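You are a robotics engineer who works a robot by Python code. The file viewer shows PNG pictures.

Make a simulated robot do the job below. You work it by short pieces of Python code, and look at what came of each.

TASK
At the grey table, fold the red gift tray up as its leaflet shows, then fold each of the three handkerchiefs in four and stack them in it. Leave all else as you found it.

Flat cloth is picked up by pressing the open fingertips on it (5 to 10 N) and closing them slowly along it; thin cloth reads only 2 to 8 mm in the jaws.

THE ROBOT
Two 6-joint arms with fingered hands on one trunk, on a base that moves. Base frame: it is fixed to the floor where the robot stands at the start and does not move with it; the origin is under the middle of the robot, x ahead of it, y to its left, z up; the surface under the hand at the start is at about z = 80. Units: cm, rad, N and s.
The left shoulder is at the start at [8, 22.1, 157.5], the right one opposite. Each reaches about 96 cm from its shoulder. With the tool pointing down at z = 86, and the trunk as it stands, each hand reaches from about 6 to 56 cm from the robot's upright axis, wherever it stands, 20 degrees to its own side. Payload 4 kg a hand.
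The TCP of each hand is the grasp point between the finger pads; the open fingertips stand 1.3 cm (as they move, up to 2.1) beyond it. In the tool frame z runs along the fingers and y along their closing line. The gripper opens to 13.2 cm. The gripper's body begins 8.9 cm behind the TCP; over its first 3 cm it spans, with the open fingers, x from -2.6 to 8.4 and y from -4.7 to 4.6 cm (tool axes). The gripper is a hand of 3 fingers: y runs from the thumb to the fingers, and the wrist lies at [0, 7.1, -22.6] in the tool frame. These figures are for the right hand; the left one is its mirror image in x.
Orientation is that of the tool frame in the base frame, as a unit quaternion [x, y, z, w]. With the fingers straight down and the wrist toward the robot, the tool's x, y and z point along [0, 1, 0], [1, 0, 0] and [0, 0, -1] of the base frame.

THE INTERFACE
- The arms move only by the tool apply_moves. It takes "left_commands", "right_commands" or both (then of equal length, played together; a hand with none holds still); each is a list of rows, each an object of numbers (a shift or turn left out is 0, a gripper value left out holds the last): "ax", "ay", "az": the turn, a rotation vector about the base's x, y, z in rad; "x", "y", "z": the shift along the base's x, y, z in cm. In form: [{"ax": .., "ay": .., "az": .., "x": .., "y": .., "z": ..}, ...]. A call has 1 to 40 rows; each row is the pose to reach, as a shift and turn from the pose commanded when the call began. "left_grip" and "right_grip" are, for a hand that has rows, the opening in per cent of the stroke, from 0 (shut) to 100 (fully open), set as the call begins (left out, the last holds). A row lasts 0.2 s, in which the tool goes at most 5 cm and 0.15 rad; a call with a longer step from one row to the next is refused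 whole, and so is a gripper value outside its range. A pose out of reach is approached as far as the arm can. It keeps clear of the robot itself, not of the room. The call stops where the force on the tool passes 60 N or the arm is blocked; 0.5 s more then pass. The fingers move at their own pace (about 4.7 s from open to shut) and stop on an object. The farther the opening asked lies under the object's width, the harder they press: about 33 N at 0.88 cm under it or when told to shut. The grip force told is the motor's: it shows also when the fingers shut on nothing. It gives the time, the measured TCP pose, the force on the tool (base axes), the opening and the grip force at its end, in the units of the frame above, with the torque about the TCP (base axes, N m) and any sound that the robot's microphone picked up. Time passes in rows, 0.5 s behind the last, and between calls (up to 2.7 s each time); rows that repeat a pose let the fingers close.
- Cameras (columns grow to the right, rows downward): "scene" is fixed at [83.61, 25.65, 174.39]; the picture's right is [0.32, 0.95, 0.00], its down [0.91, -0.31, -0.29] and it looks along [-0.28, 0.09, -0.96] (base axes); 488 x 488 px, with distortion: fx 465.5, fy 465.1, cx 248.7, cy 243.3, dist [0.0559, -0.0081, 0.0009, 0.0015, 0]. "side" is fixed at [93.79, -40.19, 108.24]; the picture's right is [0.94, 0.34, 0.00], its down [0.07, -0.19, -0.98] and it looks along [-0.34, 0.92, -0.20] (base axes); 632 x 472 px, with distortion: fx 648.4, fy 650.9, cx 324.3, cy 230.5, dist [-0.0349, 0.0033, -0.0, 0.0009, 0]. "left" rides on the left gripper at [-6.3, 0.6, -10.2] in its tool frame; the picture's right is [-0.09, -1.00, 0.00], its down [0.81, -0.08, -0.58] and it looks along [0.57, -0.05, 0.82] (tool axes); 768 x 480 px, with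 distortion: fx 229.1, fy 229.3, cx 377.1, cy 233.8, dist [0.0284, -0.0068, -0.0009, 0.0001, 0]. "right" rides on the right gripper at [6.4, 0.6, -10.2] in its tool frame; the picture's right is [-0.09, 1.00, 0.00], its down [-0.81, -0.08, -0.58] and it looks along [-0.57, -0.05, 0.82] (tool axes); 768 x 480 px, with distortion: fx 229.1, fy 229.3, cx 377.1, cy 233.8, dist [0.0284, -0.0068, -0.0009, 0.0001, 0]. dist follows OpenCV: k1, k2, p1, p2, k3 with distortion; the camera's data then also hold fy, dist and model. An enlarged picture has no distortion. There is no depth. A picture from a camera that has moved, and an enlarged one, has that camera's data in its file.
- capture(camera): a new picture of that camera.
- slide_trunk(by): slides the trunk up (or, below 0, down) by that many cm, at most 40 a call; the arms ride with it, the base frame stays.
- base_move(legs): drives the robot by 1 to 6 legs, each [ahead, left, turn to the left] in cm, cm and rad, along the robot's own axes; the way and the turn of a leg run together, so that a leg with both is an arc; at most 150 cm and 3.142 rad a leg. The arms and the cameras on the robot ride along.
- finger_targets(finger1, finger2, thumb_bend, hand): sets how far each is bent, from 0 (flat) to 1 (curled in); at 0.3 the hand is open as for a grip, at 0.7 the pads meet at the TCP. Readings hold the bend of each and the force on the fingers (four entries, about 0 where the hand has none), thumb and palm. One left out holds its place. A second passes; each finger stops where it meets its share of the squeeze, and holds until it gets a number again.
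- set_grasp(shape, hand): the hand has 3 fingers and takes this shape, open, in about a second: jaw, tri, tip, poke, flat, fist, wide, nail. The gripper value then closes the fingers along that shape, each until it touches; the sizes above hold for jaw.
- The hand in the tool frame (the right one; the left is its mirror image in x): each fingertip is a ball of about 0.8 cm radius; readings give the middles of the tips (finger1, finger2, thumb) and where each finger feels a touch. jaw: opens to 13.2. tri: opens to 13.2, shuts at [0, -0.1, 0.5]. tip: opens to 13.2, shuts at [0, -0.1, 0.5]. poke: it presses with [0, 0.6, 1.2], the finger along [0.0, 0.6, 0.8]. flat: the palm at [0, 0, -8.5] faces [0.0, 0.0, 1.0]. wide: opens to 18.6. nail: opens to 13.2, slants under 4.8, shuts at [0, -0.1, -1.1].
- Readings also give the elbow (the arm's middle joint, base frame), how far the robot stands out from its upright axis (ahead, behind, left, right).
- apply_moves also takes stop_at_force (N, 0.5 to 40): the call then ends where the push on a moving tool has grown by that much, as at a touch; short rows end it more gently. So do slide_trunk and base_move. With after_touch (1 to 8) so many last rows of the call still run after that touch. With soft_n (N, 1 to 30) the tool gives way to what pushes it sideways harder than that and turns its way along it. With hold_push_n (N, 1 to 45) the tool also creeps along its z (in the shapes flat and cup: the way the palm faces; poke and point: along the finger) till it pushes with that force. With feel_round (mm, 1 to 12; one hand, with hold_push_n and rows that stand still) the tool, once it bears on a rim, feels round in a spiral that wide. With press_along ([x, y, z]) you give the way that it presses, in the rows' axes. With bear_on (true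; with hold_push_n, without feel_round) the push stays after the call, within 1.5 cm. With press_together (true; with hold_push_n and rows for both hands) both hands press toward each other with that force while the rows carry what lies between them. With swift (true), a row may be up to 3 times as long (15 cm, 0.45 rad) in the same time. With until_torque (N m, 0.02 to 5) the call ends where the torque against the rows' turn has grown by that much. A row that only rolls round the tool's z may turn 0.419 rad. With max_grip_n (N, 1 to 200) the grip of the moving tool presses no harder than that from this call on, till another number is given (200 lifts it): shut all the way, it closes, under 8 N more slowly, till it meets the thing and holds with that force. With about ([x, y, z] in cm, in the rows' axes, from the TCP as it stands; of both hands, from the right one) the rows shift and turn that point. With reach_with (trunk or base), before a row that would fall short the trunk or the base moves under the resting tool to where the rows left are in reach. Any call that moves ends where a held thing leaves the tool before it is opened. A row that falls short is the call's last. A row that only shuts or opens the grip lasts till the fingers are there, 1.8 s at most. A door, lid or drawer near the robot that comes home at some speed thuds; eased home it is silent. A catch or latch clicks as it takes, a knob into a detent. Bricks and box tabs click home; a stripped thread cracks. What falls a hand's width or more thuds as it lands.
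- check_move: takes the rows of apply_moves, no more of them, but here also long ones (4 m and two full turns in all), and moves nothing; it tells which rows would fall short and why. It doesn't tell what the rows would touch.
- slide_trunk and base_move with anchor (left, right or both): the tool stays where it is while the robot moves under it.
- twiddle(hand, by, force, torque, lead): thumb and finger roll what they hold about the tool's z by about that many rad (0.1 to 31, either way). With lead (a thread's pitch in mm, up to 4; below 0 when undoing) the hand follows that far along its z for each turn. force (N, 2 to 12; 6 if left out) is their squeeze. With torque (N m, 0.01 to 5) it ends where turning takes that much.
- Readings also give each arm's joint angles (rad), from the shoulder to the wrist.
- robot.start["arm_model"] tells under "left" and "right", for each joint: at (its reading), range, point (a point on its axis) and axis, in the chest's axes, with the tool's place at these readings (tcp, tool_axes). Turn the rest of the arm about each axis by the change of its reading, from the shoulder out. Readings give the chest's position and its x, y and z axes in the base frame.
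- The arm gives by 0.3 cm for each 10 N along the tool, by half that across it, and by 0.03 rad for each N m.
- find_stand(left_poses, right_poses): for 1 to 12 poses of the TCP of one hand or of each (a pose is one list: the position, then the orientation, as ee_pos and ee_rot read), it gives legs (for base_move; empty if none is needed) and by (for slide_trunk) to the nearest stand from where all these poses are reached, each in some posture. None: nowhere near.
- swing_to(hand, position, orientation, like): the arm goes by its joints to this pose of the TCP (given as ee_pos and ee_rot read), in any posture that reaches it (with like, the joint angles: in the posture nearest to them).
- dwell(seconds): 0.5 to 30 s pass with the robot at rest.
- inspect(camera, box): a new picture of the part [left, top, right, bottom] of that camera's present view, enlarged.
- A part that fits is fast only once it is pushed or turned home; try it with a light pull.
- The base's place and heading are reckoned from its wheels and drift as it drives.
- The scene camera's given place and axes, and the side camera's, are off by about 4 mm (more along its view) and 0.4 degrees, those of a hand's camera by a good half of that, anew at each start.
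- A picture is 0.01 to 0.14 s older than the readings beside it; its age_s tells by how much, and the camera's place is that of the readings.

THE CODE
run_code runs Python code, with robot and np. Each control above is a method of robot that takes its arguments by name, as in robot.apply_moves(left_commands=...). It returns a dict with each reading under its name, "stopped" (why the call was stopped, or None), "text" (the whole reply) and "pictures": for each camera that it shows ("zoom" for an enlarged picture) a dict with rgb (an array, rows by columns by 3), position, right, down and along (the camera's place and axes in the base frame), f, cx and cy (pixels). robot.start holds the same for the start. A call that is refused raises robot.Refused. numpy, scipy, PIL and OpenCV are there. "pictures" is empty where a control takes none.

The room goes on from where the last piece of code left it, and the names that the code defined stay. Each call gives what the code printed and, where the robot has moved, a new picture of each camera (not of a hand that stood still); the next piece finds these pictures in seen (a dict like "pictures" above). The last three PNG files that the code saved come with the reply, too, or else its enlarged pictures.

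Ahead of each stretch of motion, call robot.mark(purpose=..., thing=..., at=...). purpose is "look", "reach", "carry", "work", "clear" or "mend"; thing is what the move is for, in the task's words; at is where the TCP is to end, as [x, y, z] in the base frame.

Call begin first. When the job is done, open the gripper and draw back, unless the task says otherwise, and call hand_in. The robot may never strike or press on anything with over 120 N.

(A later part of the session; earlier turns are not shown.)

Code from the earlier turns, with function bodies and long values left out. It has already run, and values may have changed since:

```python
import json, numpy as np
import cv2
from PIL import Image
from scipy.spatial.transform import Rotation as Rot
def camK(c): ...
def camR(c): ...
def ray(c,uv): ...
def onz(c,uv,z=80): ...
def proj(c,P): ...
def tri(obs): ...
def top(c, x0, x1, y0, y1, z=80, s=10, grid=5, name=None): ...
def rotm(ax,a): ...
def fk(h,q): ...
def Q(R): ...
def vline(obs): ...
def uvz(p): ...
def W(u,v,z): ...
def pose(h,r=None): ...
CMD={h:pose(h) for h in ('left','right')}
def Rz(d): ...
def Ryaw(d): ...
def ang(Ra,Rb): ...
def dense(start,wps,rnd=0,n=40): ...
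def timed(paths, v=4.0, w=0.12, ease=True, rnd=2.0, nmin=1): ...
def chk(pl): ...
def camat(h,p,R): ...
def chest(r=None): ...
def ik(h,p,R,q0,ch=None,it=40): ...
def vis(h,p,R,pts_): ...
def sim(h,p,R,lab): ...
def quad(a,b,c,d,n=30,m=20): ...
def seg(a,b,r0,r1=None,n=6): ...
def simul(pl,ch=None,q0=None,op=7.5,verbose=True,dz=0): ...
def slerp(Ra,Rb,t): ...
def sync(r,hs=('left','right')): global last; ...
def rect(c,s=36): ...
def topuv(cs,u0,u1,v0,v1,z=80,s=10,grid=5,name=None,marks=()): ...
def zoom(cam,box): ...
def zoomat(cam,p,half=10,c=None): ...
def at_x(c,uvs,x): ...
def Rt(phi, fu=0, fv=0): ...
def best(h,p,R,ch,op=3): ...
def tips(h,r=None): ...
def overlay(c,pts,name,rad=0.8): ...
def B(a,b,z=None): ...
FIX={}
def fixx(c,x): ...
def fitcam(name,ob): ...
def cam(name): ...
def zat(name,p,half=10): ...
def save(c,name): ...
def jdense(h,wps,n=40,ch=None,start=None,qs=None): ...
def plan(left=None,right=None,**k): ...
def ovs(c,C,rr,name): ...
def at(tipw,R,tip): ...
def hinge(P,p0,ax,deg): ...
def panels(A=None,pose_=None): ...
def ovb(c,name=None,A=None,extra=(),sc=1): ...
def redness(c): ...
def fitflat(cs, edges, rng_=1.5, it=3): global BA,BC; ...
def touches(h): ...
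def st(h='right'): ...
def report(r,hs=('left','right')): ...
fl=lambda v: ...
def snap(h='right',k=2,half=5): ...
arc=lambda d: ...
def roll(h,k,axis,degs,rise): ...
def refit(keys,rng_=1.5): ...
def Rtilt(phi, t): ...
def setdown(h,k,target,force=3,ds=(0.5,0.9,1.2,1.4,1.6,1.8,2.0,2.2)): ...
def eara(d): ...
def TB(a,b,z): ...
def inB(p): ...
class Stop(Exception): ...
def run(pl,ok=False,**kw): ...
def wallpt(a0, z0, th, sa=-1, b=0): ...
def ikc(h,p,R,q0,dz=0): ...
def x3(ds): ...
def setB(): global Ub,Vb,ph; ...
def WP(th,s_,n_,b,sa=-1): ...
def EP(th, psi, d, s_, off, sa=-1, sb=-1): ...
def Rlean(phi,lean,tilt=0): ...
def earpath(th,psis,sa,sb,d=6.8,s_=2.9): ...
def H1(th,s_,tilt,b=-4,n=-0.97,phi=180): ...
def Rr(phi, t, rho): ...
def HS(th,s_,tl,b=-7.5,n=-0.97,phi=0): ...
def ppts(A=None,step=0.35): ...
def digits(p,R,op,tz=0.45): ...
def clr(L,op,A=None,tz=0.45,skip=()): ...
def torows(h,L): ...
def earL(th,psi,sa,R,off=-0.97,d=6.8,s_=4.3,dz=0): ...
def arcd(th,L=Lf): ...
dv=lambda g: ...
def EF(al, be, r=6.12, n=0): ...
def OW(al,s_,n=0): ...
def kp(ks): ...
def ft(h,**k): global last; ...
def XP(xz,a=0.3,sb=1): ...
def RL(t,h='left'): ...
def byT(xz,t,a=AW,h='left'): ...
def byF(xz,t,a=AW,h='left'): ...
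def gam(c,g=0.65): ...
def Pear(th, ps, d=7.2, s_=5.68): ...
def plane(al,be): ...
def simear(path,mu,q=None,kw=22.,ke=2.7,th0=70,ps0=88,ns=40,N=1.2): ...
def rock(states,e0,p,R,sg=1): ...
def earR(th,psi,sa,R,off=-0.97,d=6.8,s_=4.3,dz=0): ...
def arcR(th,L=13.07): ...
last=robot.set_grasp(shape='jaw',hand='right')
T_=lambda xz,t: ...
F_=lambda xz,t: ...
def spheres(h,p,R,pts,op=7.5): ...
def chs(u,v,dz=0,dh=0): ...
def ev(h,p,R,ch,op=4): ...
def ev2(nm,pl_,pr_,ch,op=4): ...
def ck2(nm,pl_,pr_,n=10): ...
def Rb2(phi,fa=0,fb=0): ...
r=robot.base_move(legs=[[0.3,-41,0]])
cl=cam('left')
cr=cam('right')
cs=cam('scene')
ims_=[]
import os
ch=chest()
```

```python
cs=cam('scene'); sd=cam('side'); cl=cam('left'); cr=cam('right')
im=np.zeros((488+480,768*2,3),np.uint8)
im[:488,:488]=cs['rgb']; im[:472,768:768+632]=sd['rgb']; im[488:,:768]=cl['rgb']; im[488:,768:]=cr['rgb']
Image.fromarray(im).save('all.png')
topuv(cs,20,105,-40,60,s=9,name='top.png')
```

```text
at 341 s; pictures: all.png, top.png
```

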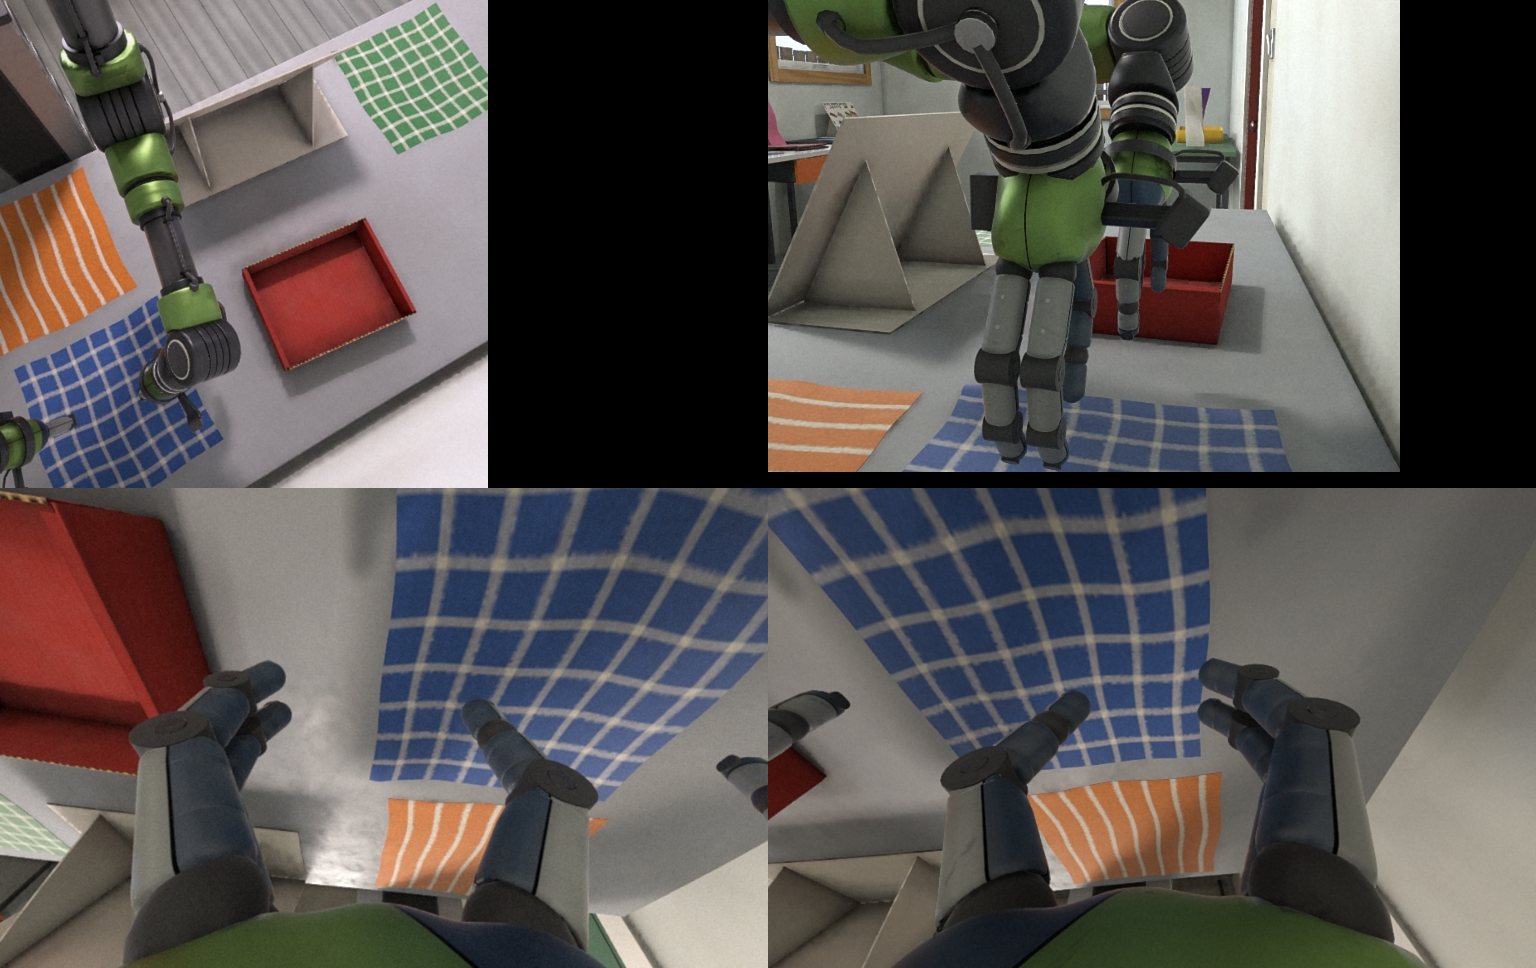

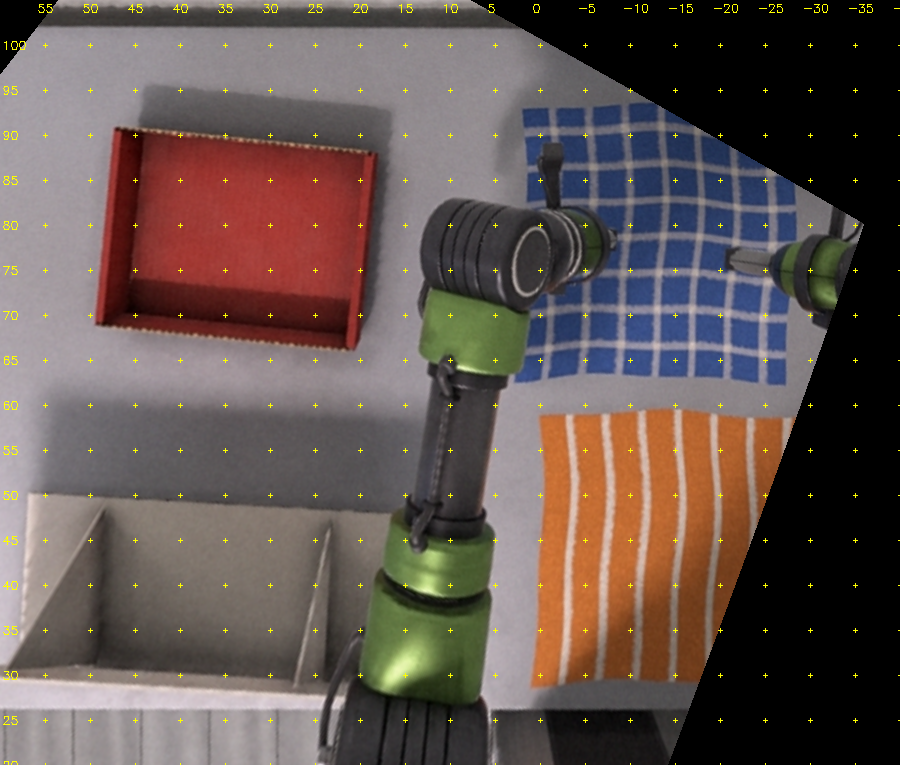

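```python
PH=-1.2
PL=np.array([77.8,-2.0]); PR=np.array([77.3,-26.2])
def P3(p,z): return W(p[0],p[1],z)
pl=plan(left=[(W(78.3,-1.2,86.5),Rt(25,5)),(P3(PL,83.3),Rt(PH)),(P3(PL,82.2),Rt(PH))],
        right=[(W(77.3,-25.5,86.8),Rt(-27,5)),(P3(PR,83.3),Rt(PH)),(P3(PR,82.2),Rt(PH))],v=2.5,w=0.12)
o=simul(pl,op=5)
print(chk(pl)['text'][:900])
for h,P in (('left',PL),('right',PR)):
    for z in (82.2,81.2,80.8):
        print(h,z,ev(h,P3(P,z),Rt(PH),chest())[1])
print(chest()[0])
```

```text
left n 16 ikerr 0.000 margin 0.17 (j5 row 12) stand 7.5 (row 0) wall 13.7 q [-0.31  0.52  0.    0.57  0.21 -1.74  0.3 ]
right n 16 ikerr 0.000 margin 0.07 (j5 row 11) stand 37.8 (row 0) wall 14.2 q [-0.1   0.4   0.    0.76  0.05 -1.85  0.06]
arm-arm 6.2 (row 15)
every row is in reach
left fingertips at the last pose, as now bent (base frame): [[82.6, 11.3, 81.8], [82.2, 13.7, 81.8], [71.4, 10.4, 81.7]]
right fingertips at the last pose, as now bent (base frame): [[84.0, -10.5, 81.8], [84.5, -12.9, 81.8], [76.8, -13.2, 81.8]]
left 82.2 l[e0.00 j4 0.57 mg 0.27(j5) cl 18]
left 81.2 l[e0.00 j4 0.43 mg 0.35(j5) cl 20]
left 80.8 l[e0.00 j4 0.34 mg 0.31(j3) cl 21]
right 82.2 r[e0.00 j4 0.76 mg 0.16(j5) cl 39]
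right 81.2 r[e0.00 j4 0.68 mg 0.21(j5) cl 39]
right 80.8 r[e0.00 j4 0.65 mg 0.23(j5) cl 39]
[ 29.65  -2.71 154.61]
at 341 s; pictures: scene, side
```

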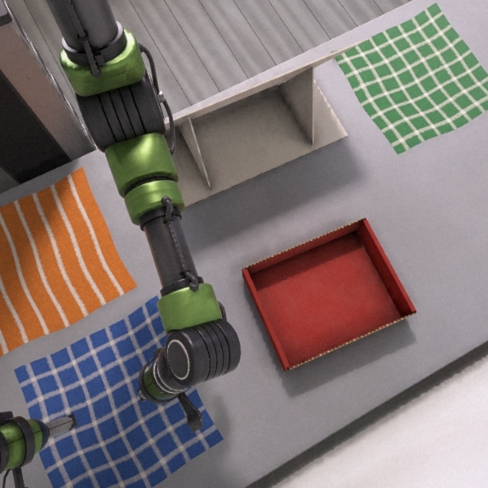

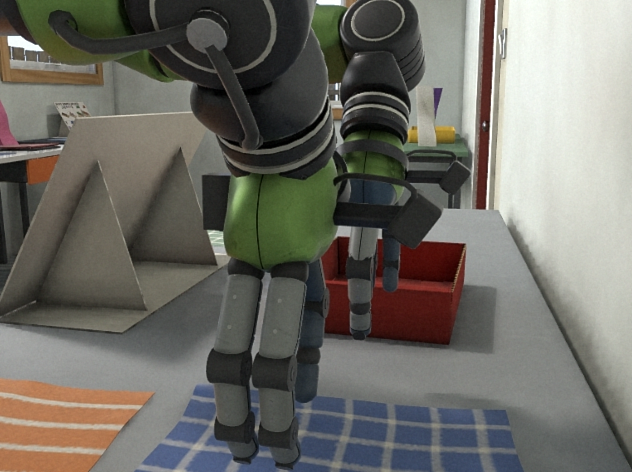

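```python
for z in (81.3,81.0,80.7):
    p2={h:pl[h]+[(P3(P,z),Rt(PH))] for h,P in (('left',PL),('right',PR))}
    print(z,chk(p2)['text'][:400].split('\n')[0:2])
print(uvz(tips('left')-CMD['left'][0]), (tips('left')-CMD['left'][0])@CMD['left'][1]); print((tips('right')-CMD['right'][0])@CMD['right'][1])
print({k:last[k] for k in last if 'left' in k and 'pict' not in k})
```

```text
81.3 ['every row is in reach', 'left fingertips at the last pose, as now bent (base frame): [[82.6, 11.3, 80.9], [82.2, 13.7, 80.9], [71.4, 10.4, 80.8]]']
81.0 ['every row is in reach', 'left fingertips at the last pose, as now bent (base frame): [[82.6, 11.3, 80.6], [82.2, 13.7, 80.6], [71.4, 10.4, 80.5]]']
80.7 ['every row is in reach', 'left fingertips at the last pose, as now bent (base frame): [[82.6, 11.3, 80.3], [82.2, 13.7, 80.3], [71.4, 10.4, 80.2]]']
[[ 1.6   5.43 -0.08]
 [-0.9   5.58 -0.11]
 [-0.36 -5.64 -0.79]] [[-1.27  5.5   0.46]
 [ 1.23  5.49  0.51]
 [ 0.02 -5.69  0.39]]
[[ 1.14  3.67  0.45]
 [-1.2   3.75  0.51]
 [-0.04 -3.88  0.4 ]]
{'left_ee_pos': [78.65, 14.97, 90.38], 'left_ee_rot': [-0.058, 0.998, 0.035, -0.006], 'left_contact_force': [1.6, -0.8, 0.2], 'left_moment': [0.16, 0.25, 0.01], 'left_opening': 9.52, 'left_grip_force': 0.0, 'left_shape': 'jaw', 'left_bend': [0.41, 0.41, 0.41], 'left_finger forces': [0.1, 0.1, 0.0, 0.0, 0.0, 0.0], 'left_fingertips': [[-1.27, 5.5, 0.46], [1.23, 5.49, 0.51], [0.02, -5.69, 0.39]], 'left_joint angles': [-0.157, 0.182, 0.0, 1.344, 0.627, -1.475, 1.641], 'left_elbow': [44.0, 20.1, 118.9], 'trunk travel left (down, up)': [-80.3, 3.7]}
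at 341 s; pictures: scene, side
```

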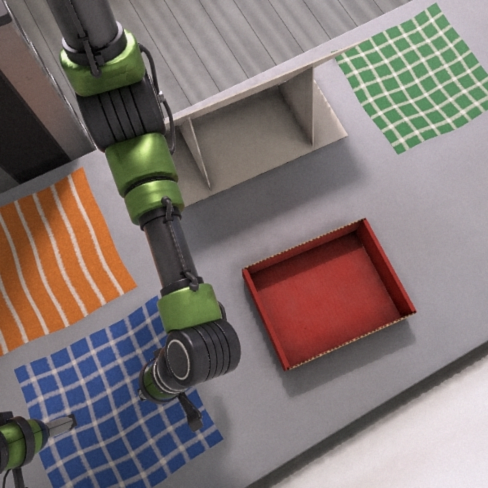

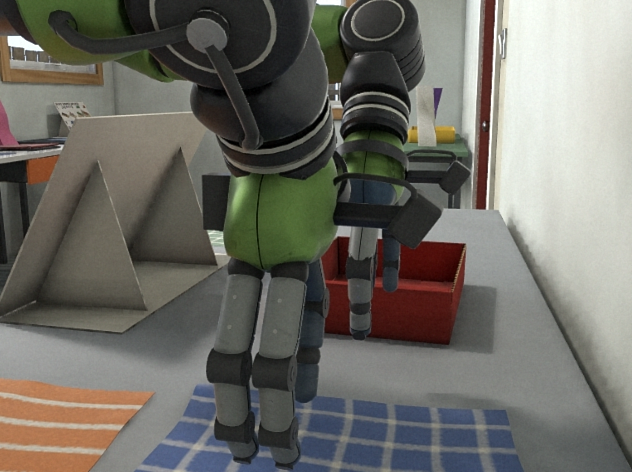

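```python
R1=Rt(PH,0.6)
pl=plan(left=[(W(78.3,-1.2,86.5),Rt(25,5)),(P3(PL,83.3),R1),(P3(PL,81.9),R1)],
        right=[(W(77.3,-25.5,86.8),Rt(-27,6)),(P3(PR,83.3),R1),(P3(PR,81.9),R1)],v=2.5,w=0.12)
robot.mark(purpose='reach',thing='blue handkerchief',at=P3(PL,81.3).tolist())
r=run(pl,left_grip=50,right_grip=50)
st('left');st('right')
for h in ('left','right'):
    c=cam(h); topuv(c,60,96,-34,6,s=20,name=h+'_top.png',marks=[uvz(t)[:2] for t in tips(h)])
```

```text
t 345.7 stopped: 
left uvz [77.87 -2.25 81.85] F(uvz) [-0.16 -1.49 -0.3 ] open 6.52 gf 0.1 ff [0.0, 0.0, 0.1, 0.1, 0.0, 0.1] dev [ 0.07 -0.25 -0.05]
right uvz [ 77.26 -26.37  81.94] F(uvz) [ 1.   -0.08  1.1 ] open 6.53 gf 0.1 ff [0.0, 0.0, 0.0, 0.0, 0.0, 0.0] dev [-0.04 -0.17  0.04]
   stops so far : 1, the hardest at 71 N
   tips [[81.82, -3.44, 81.4], [81.83, -0.99, 81.57], [73.71, -2.33, 81.31]] touch [] other F [ 1.   -0.08  1.1 ]
   tips [[81.3, -25.11, 81.49], [81.4, -27.48, 81.54], [73.1, -26.4, 81.51]] touch [] other F [-0.16 -1.49 -0.3 ]
at 346 s; pictures: scene, right, left, side, left_top.png, right_top.png
```

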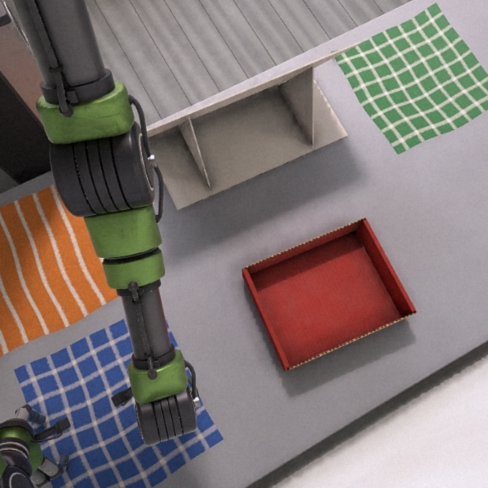

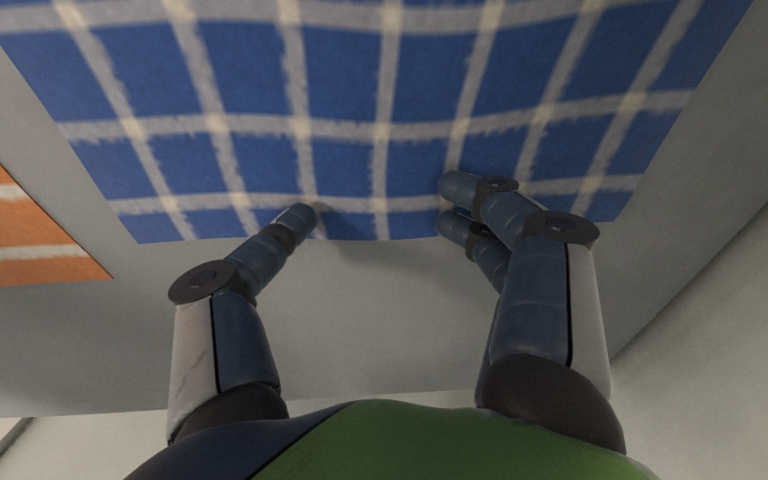

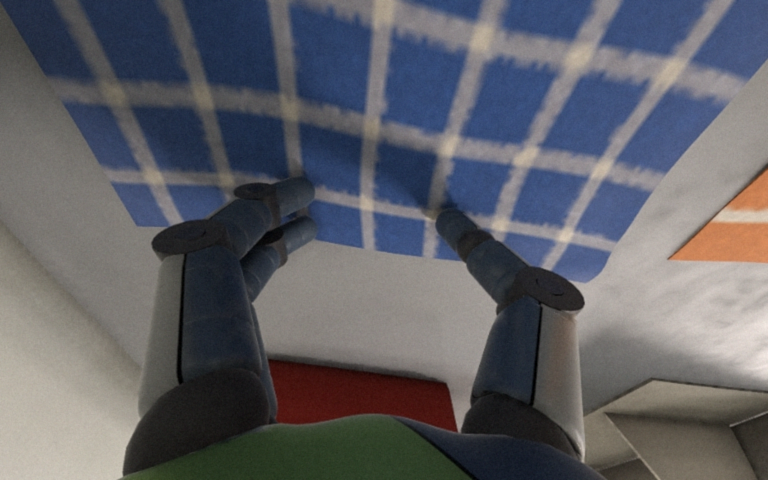

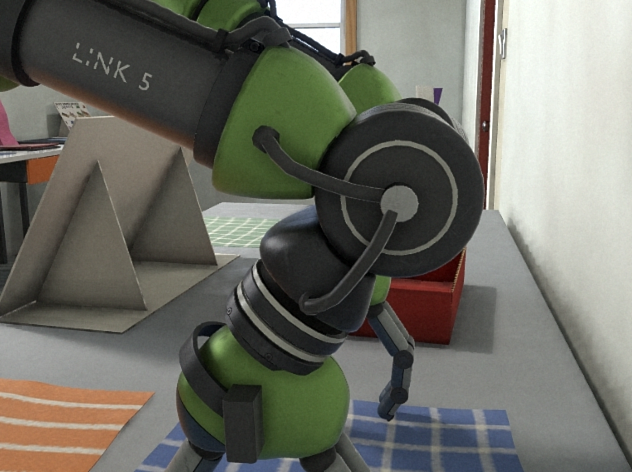

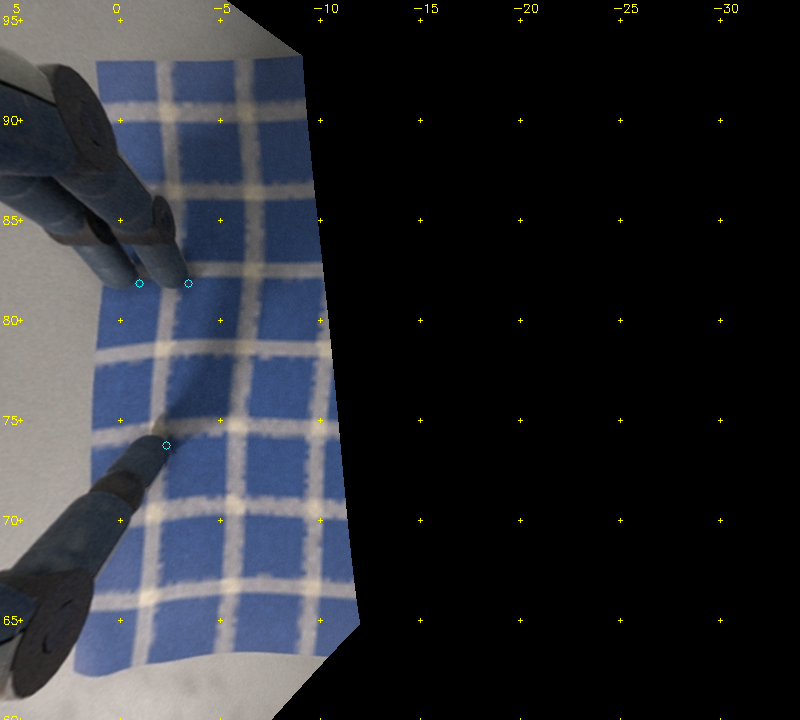

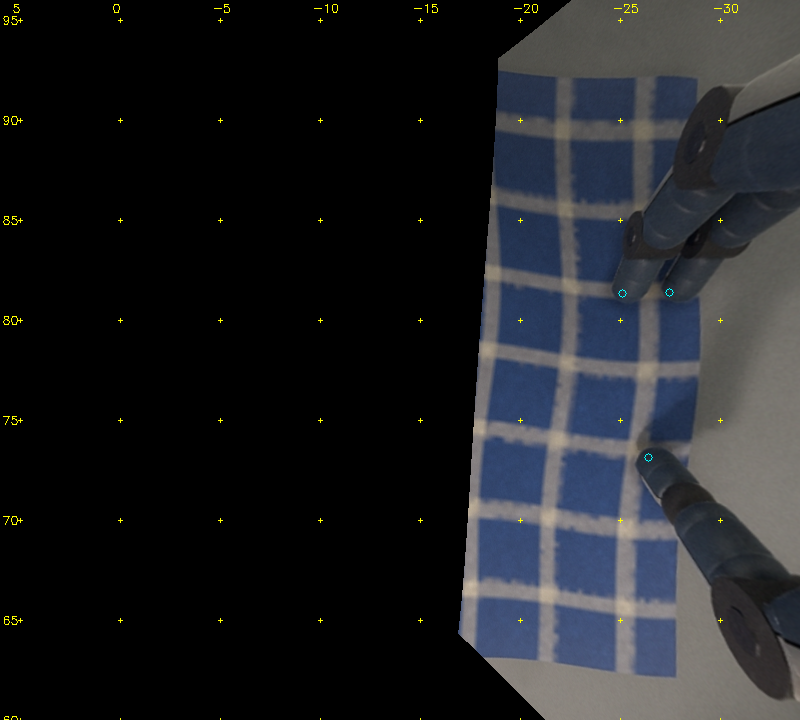

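```python
for h in ('left','right'):
    p,R=pose(h); print(h,np.degrees(uvz(Rot.from_matrix(R@CMD[h][1].T).as_rotvec())), last[h+'_fingertips'], last[h+'_joint angles'])
print(chest()[0])
r=robot.capture(camera='left'); print(r['text'][:1500])
```

```text
left [ 0.04 -0.05 -0.14] [[-1.24, 3.92, 0.56], [1.21, 3.96, 0.4], [-0.03, -4.18, 0.42]] [-0.311, 0.515, 0.0, 0.562, 0.208, -1.714, 0.302]
right [0.05 0.11 0.18] [[1.18, 4.05, 0.56], [-1.19, 4.1, 0.5], [0.04, -4.17, 0.32]] [-0.101, 0.393, 0.0, 0.771, 0.045, -1.831, 0.063]
[ 29.83  -3.02 154.61]
taken
at 346 s; pictures: none, as the robot has not moved
```

```python
robot.mark(purpose='reach',thing='blue handkerchief',at=P3(PL,81.2).tolist())
pl={h:[(P3(P,81.6),R1),(P3(P,81.45),R1)]+[(P3(P,81.4),R1)]*4 for h,P in (('left',PL),('right',PR))}
r=run(pl,hold_push_n=7,max_grip_n=25)
st('left');st('right'); print(r['text'][:600])
print(chest()[0])
```

```text
t 347.1 stopped: 
left uvz [77.88 -2.21 81.5 ] F(uvz) [-0.55 -1.93  8.2 ] open 6.58 gf 0.2 ff [0.1, 0.0, 0.1, 0.0, 8.7, 0.1] dev [0. 0. 0.]
right uvz [ 77.28 -26.34  81.48] F(uvz) [1.15 1.32 5.4 ] open 6.57 gf 0.1 ff [0.0, 0.1, 0.1, 0.1, 4.5, 0.0] dev [0. 0. 0.]
   stops so far : 1, the hardest at 71 N
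   tips [[81.82, -3.4, 81.0], [81.98, -0.97, 81.0], [73.71, -2.29, 81.01]] touch [None, None, array([73.2 , -2.36, 80.07])] other F [1.15 1.32 5.4 ]
   tips [[81.32, -25.09, 81.01], [81.41, -27.45, 81.06], [73.12, -26.37, 81.08]] touch [None, None, array([ 72.74, -26.51,  80.01])] other F [-0.55 -1.93  8.2 ]
t: 347.1
left_ee_pos: [77.06, 11.48, 81.5]
left_ee_rot: [0.637, 0.77, 0.007, 0.004]
left_contact_force: [-0.2, -2.0, 8.2]
left_mean force: [-0.16, -1.84, 8.7]
left_moment: [0.12, 0.45, 0.04]
left_opening: 6.58
left_grip_force: 0.2
left_shape: jaw
left_bend: [0.5, 0.5, 0.5]
left_finger forces: [0.1, 0.0, 0.1, 0.0, 8.7, 0.1]
left_fingertips: [[-1.24, 3.92, 0.56], [1.19, 4.11, 0.57], [-0.03, -4.18, 0.42]]
left_touch: [-, -, [-0.1, -4.7, 1.36]]
left_joint angles: [-0.307, 0.565, 0.0, 0.454, 0.208, -1.67, 0.286]
left_elbow: [56.6, 16.6, 125.4]
right_ee_pos: [80.7, -12.38, 81.48]
right_ee_rot: [0.63
[ 29.69  -3.02 154.61]
at 347 s; pictures: scene, right, left, side
```

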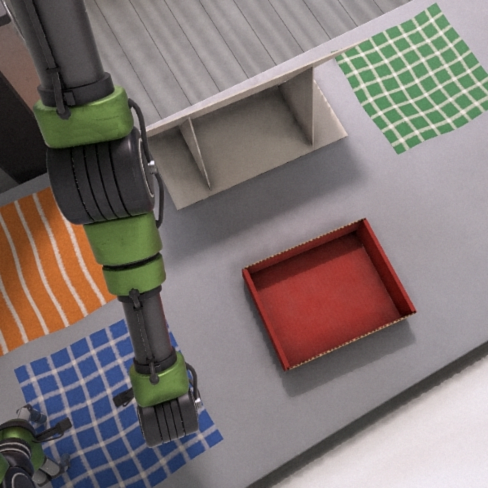

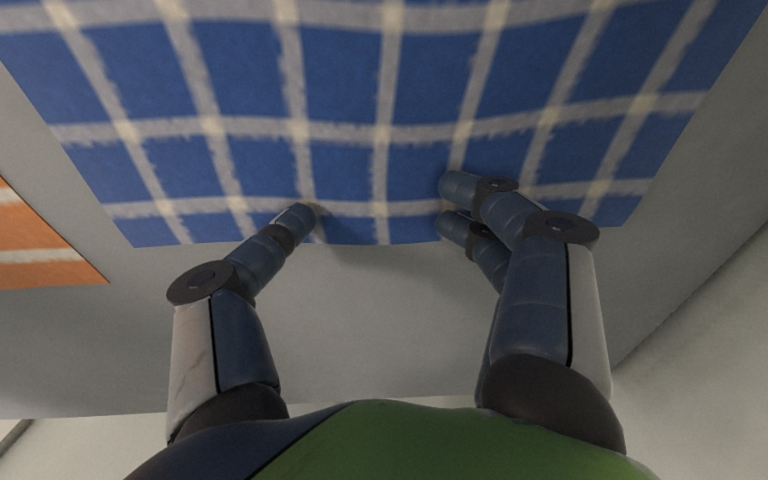

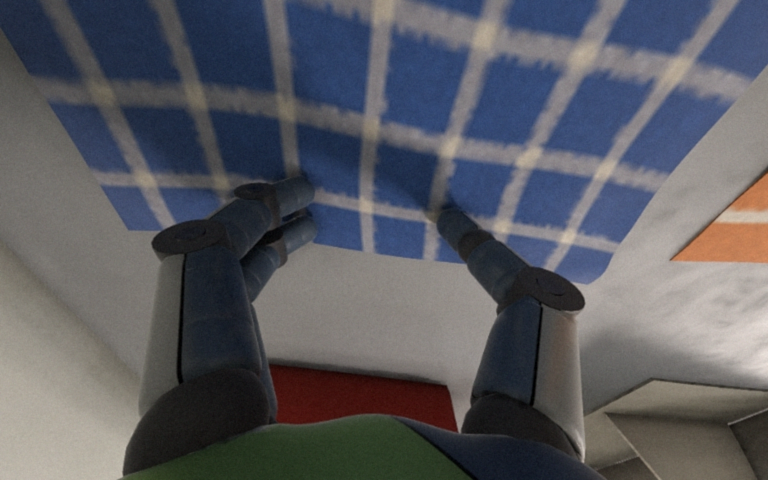

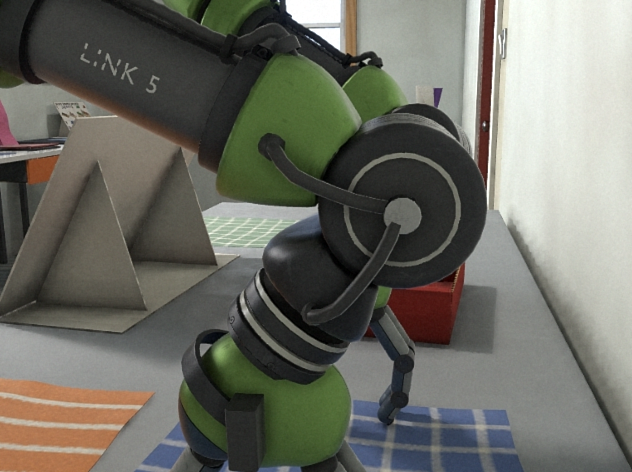

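```python
def tiltpress(dl,dr,F=8,n=5,**k):
    pl={}
    for h,d in (('left',dl),('right',dr)):
        if d is None: continue
        p,R=CMD[h]; ax=R[:,0]  # tool x; positive d lowers the fingers' side
        R2=rotm(ax,np.radians(d))@R
        pl[h]=[(p,R2)]*n
    return run(pl,hold_push_n=F,**k)
# sign check: rotation about tool x by +d takes tool y toward tool z (down)
r=tiltpress(1.3,1.6)
st('left');st('right')
for h in ('left','right'):
    p,R=pose(h); print(h,np.degrees(uvz(Rot.from_matrix(R@Rt(PH).T).as_rotvec())), last[h+'_moment'])
```

```text
t 348.8 stopped: 
left uvz [77.89 -2.26 81.51] F(uvz) [-2.55 -1.78  6.7 ] open 6.62 gf 0.0 ff [0.0, 0.1, 0.1, 0.0, 3.4, 0.1] dev [0. 0. 0.]
right uvz [ 77.35 -26.33  81.45] F(uvz) [-0.53 -0.72  9.2 ] open 6.55 gf 0.0 ff [0.1, 0.0, 0.0, 0.0, 0.6, 0.0] dev [0. 0. 0.]
   stops so far : 1, the hardest at 71 N
   tips [[82.17, -3.41, 81.03], [81.99, -1.02, 80.98], [73.71, -2.35, 81.06]] touch [None, None, array([73.29, -2.44, 80.06])] other F [-0.53 -0.72  9.2 ]
   tips [[81.39, -25.09, 80.94], [81.38, -27.46, 80.99], [73.18, -26.36, 81.09]] touch [None, None, array([ 72.73, -26.65,  79.99])] other F [-2.55 -1.78  6.7 ]
left [ 0.22  0.55 -0.06] [0.31, -0.02, 0.02]
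right [0.04 0.4  0.1 ] [0.01, -0.19, -0.03]
at 349 s; pictures: scene, side
```

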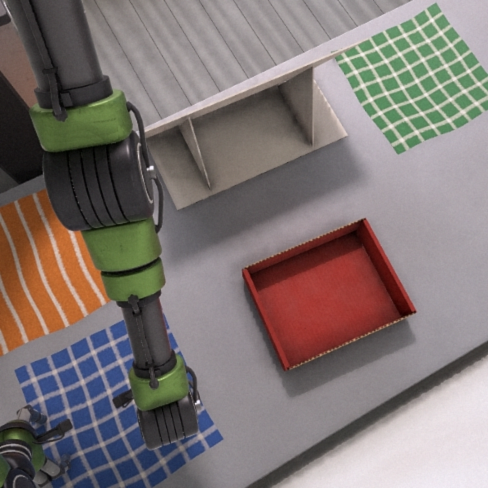

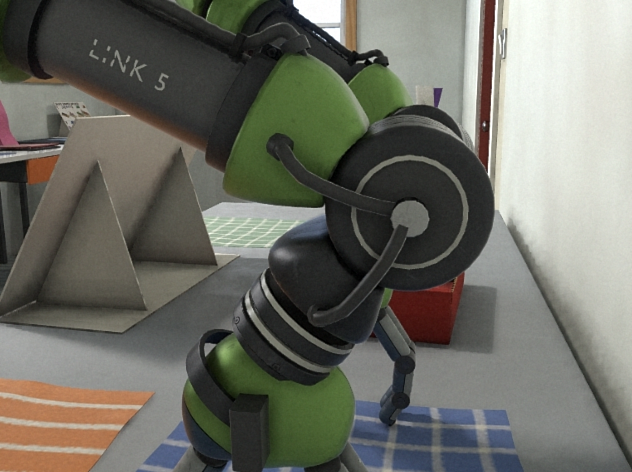

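```python
robot.mark(purpose='work',thing='blue handkerchief',at=P3(PL,81.4).tolist())
r=tiltpress(0,-0.45,F=8,n=13,left_grip=0,right_grip=0,ok=True)
st('left');st('right')
for h in ('left','right'): print(last[h+'_moment'],last[h+'_fingertips'])
```

```text
t 352.1 stopped: 
left uvz [77.93 -2.28 81.52] F(uvz) [-2.37 -1.91 10.2 ] open 0.34 gf 0.0 ff [0.0, 0.0, 0.1, 0.0, 7.1, 0.0] dev [0. 0. 0.]
right uvz [ 77.27 -26.35  81.61] F(uvz) [-1.56  0.38  9.1 ] open 0.0 gf 4.6 ff [0.0, 0.0, 0.0, 0.0, 5.8, 0.1] dev [0. 0. 0.]
   stops so far : 1, the hardest at 71 N
   tips [[78.51, -3.41, 81.07], [78.52, -1.06, 81.05], [76.43, -2.22, 81.15]] touch [None, None, array([76.3 , -2.55, 80.07])] other F [-1.56  0.38  9.1 ]
   tips [[77.66, -25.16, 80.92], [77.93, -27.54, 81.01], [75.93, -26.38, 81.1]] touch [None, None, array([ 75.97, -26.47,  80.01])] other F [-2.37 -1.91 10.2 ]
[0.19, 0.23, 0.0] [[-1.14, 0.57, 0.45], [1.21, 0.61, 0.48], [0.08, -1.5, 0.37]]
[-0.03, 0.1, -0.01] [[1.18, 0.41, 0.7], [-1.2, 0.64, 0.6], [-0.01, -1.34, 0.5]]
at 352 s; pictures: scene, right, left, side
```

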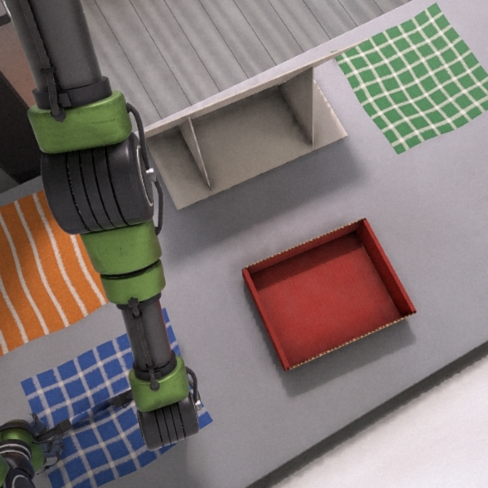

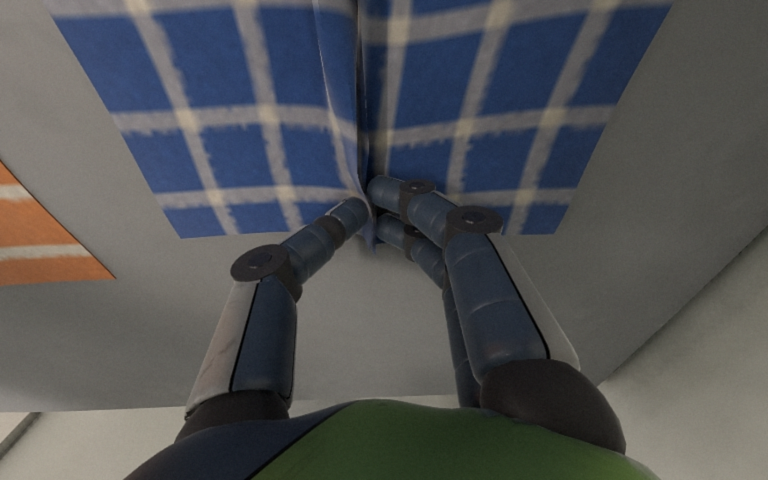

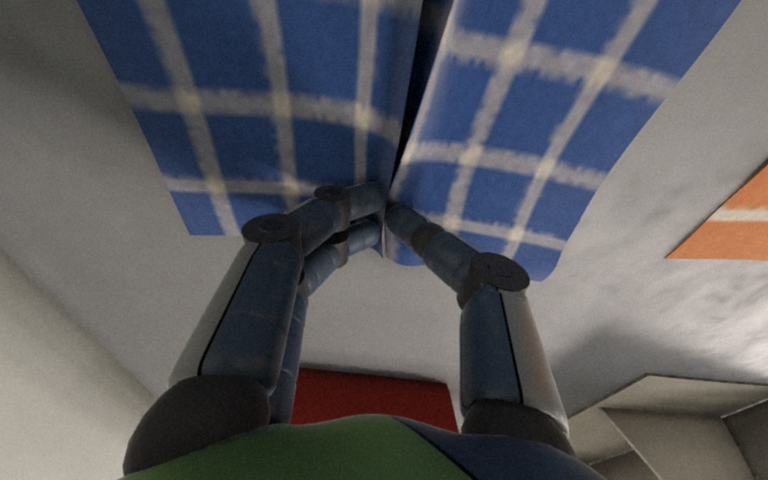

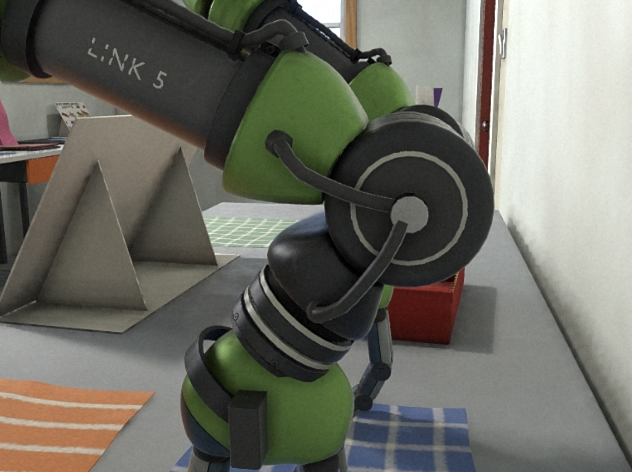

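```python
for h in ('left','right'):
    c=cam(h); topuv(c,60,96,-34,6,s=20,name=h+'_top.png',marks=[uvz(t)[:2] for t in tips(h)])
a=robot.inspect(camera='left',box=[280,120,500,300])['pictures']['zoom']['rgb']; b=robot.inspect(camera='right',box=[260,120,480,300])['pictures']['zoom']['rgb']
Image.fromarray(np.hstack([a,b])).save('z.png')
print(robot.check_move(left_commands=[{'z':0.1}],right_commands=[{'z':0.1}])['text'])
```

```text
every row is in reach
left fingertips at the last pose, as now bent (base frame): [[77.2, 10.3, 80.9], [76.9, 12.7, 80.8], [75.9, 11.3, 81.0]]
right fingertips at the last pose, as now bent (base frame): [[80.8, -11.2, 80.8], [81.3, -13.5, 80.9], [79.5, -12.6, 80.9]]
at 353 s; pictures: scene, side, left_top.png, right_top.png, z.png
```

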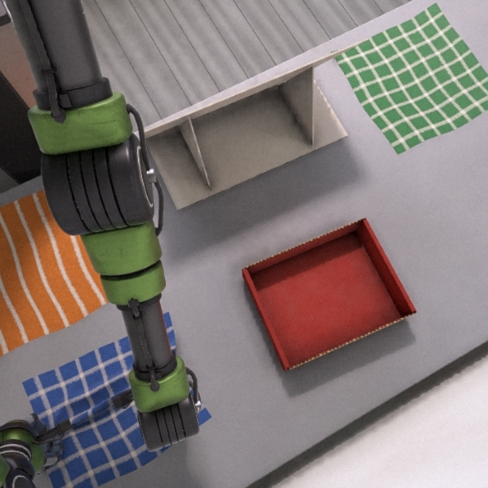

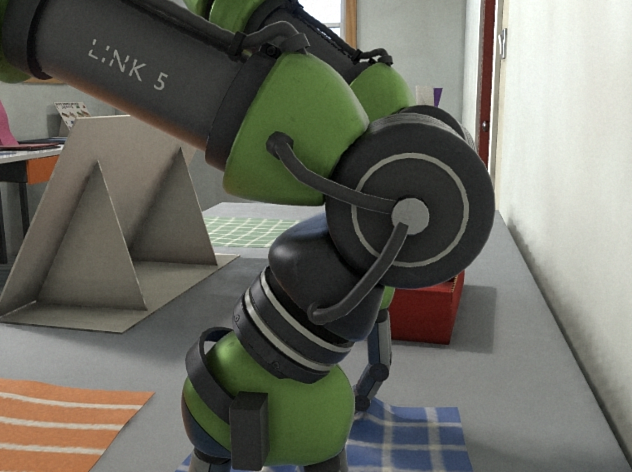

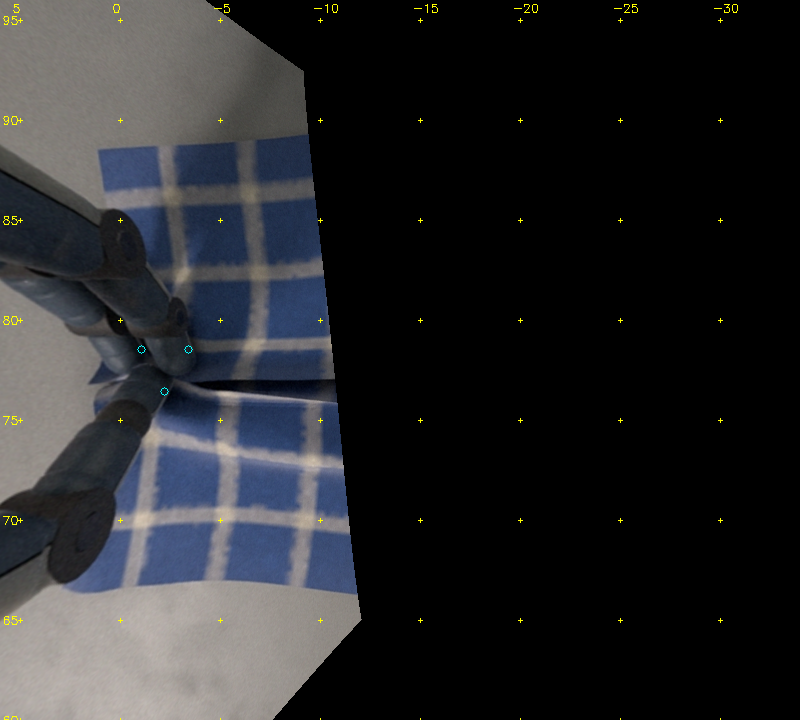

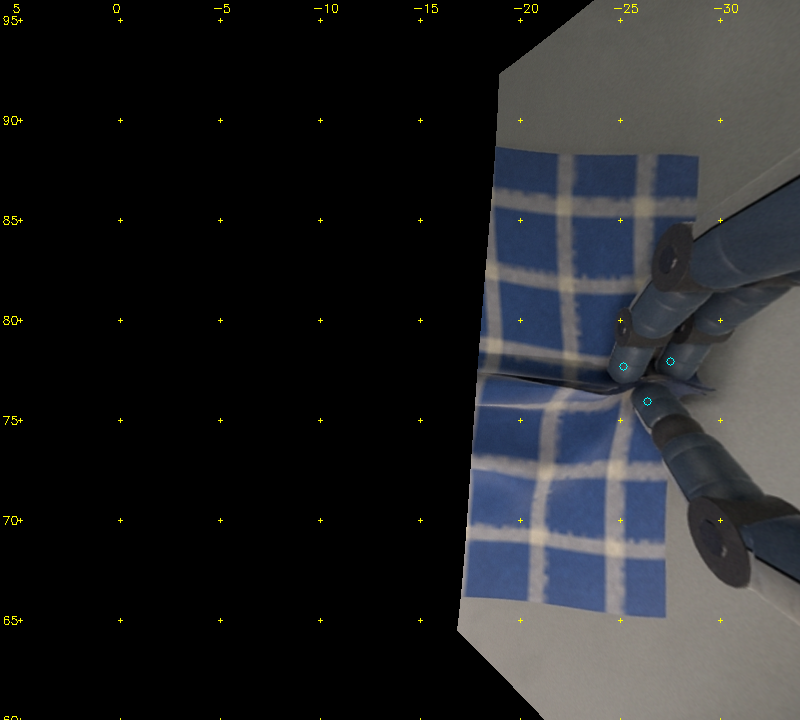

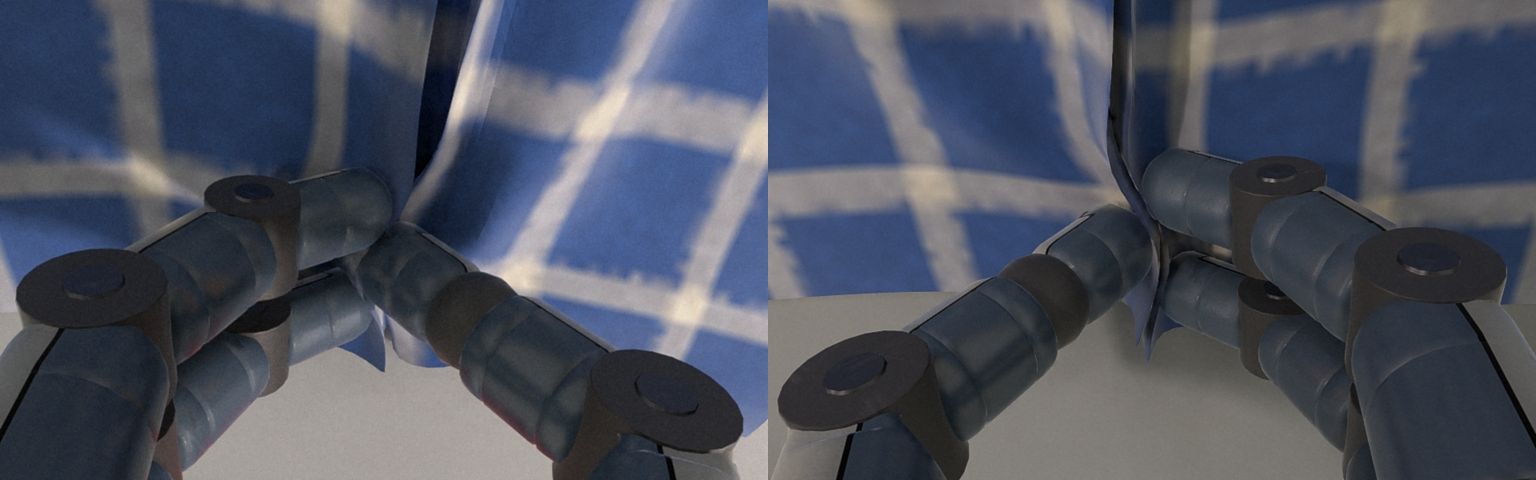

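```python
def rel1(du,z,lean,base=None):
    # both hands: pinch points shifted du along the pinch direction, TCP height z, lean toward +u
    d=np.array([np.cos(np.radians(PH)),np.sin(np.radians(PH))])
    return {h:(P3(base[h]+du*d,z),Rt(PH,lean)) for h in ('left','right')}
def path1(wps,base,**k):
    L=[rel1(*w,base=base) for w in wps]
    return plan(left=[l['left'] for l in L],right=[l['right'] for l in L],**k)
base1={h:uvz(CMD[h][0])[:2] for h in ('left','right')}
for ln in (18,22):
    pl=path1([(0,84,1.5),(2.0,89,ln*0.55),(6,95.8,ln)],base1,v=1.6,w=0.1)
    o=simul(pl,op=1); print(chk(pl)['text'].split('\n')[0])
for w in [(6,95.8,20),(4,93,20),(0,88.5,16),(-4,84,10),(-6,82,5),(-9,82,5)]:
    l=rel1(*w,base=base1); ev2(str(w),l['left'],l['right'],chest(),op=1)
```

```text
left n 12 ikerr 0.000 margin 0.00 (j5 row 11) stand 10.6 (row 8) wall 13.5 q [-0.31  0.31  0.    1.35  0.14 -2.    0.38]
right n 12 ikerr 0.000 margin -0.05 (j5 row 11) stand 37.7 (row 7) wall 14.2 q [-0.1   0.24  0.    1.45  0.03 -2.05  0.08]
arm-arm 6.1 (row 0)
right hand would fall short: row 10, 11, 12 (row 10: joint 5 at its end (1 is at the shoulder); short by 0.9 cm and 0.0 rad; no clear posture reaches the last pose from here; it does with the base -7.1 cm ahead and 7.1 to the left; it does with the tool turned by [0.209, -0.157, 0.052] rad about the base axes; with reach_with the robot looks for a place from which the rows are in reach)
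left n 12 ikerr 0.000 margin 0.06 (j5 row 11) stand 9.4 (row 11) wall 13.5 q [-0.33  0.27  0.    1.41  0.12 -1.95  0.38]
right n 12 ikerr 0.000 margin 0.01 (j5 row 11) stand 37.6 (row 9) wall 14.2 q [-0.11  0.19  0.    1.5   0.02 -2.    0.08]
arm-arm 6.1 (row 0)
every row is in reach
   (6, 95.8, 20) l[e0.00 j4 1.38 mg 0.03(j5) cl 10] r[e0.00 j4 1.48 mg -0.02(j5) cl 38] aa 6.1
   (4, 93, 20) l[e0.00 j4 1.37 mg 0.09(j5) cl 9] r[e0.00 j4 1.47 mg 0.04(j5) cl 38] aa 6.1
   (0, 88.5, 16) l[e0.00 j4 1.30 mg 0.14(j5) cl 8] r[e0.00 j4 1.40 mg 0.09(j5) cl 38] aa 6.1
   (-4, 84, 10) l[e0.00 j4 1.17 mg 0.18(j5) cl 8] r[e0.00 j4 1.28 mg 0.12(j5) cl 37] aa 6.1
   (-6, 82, 5) l[e0.00 j4 1.06 mg 0.18(j5) cl 8] r[e0.00 j4 1.17 mg 0.11(j5) cl 37] aa 6.1
   (-9, 82, 5) l[e0.00 j4 1.17 mg 0.16(j5) cl 6] r[e0.00 j4 1.28 mg 0.10(j5) cl 38] aa 6.1
at 353 s; pictures: scene, side
```

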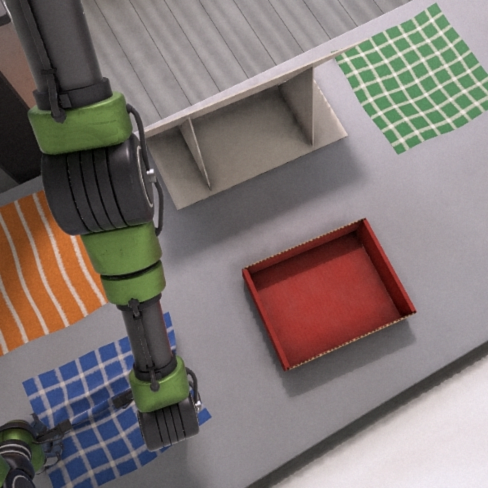

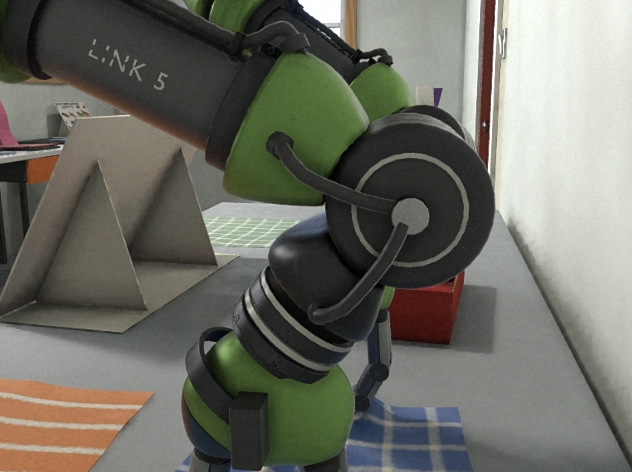

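```python
pl=path1([(0,84,2),(2.0,89,14),(6,95.6,26)],base1,v=1.6,w=0.1)
robot.mark(purpose='work',thing='blue handkerchief',at=pl['left'][-1][0].tolist())
r=run(pl,ok=True)
st('left');st('right')
```

```text
t 355.9 stopped: 
left uvz [83.81 -2.37 95.29] F(uvz) [-0.2  -2.81 -1.  ] open 0.0 gf 25.2 ff [0.1, 0.0, 0.0, 0.1, 0.0, 0.0] dev [-0.11  0.03 -0.31]
right uvz [ 83.27 -26.44  95.24] F(uvz) [0.8  2.19 1.3 ] open 0.0 gf 25.0 ff [0.0, 0.0, 0.0, 0.1, 0.0, 0.0] dev [ 0.01  0.03 -0.36]
   stops so far : 1, the hardest at 71 N
   tips [[84.05, -3.56, 94.97], [83.94, -1.1, 94.92], [83.05, -2.4, 94.67]] touch [] other F [0.8  2.19 1.3 ]
   tips [[83.73, -25.23, 94.82], [83.78, -27.59, 94.95], [82.55, -26.43, 94.47]] touch [] other F [-0.2  -2.81 -1.  ]
at 356 s; pictures: scene, right, left, side
```

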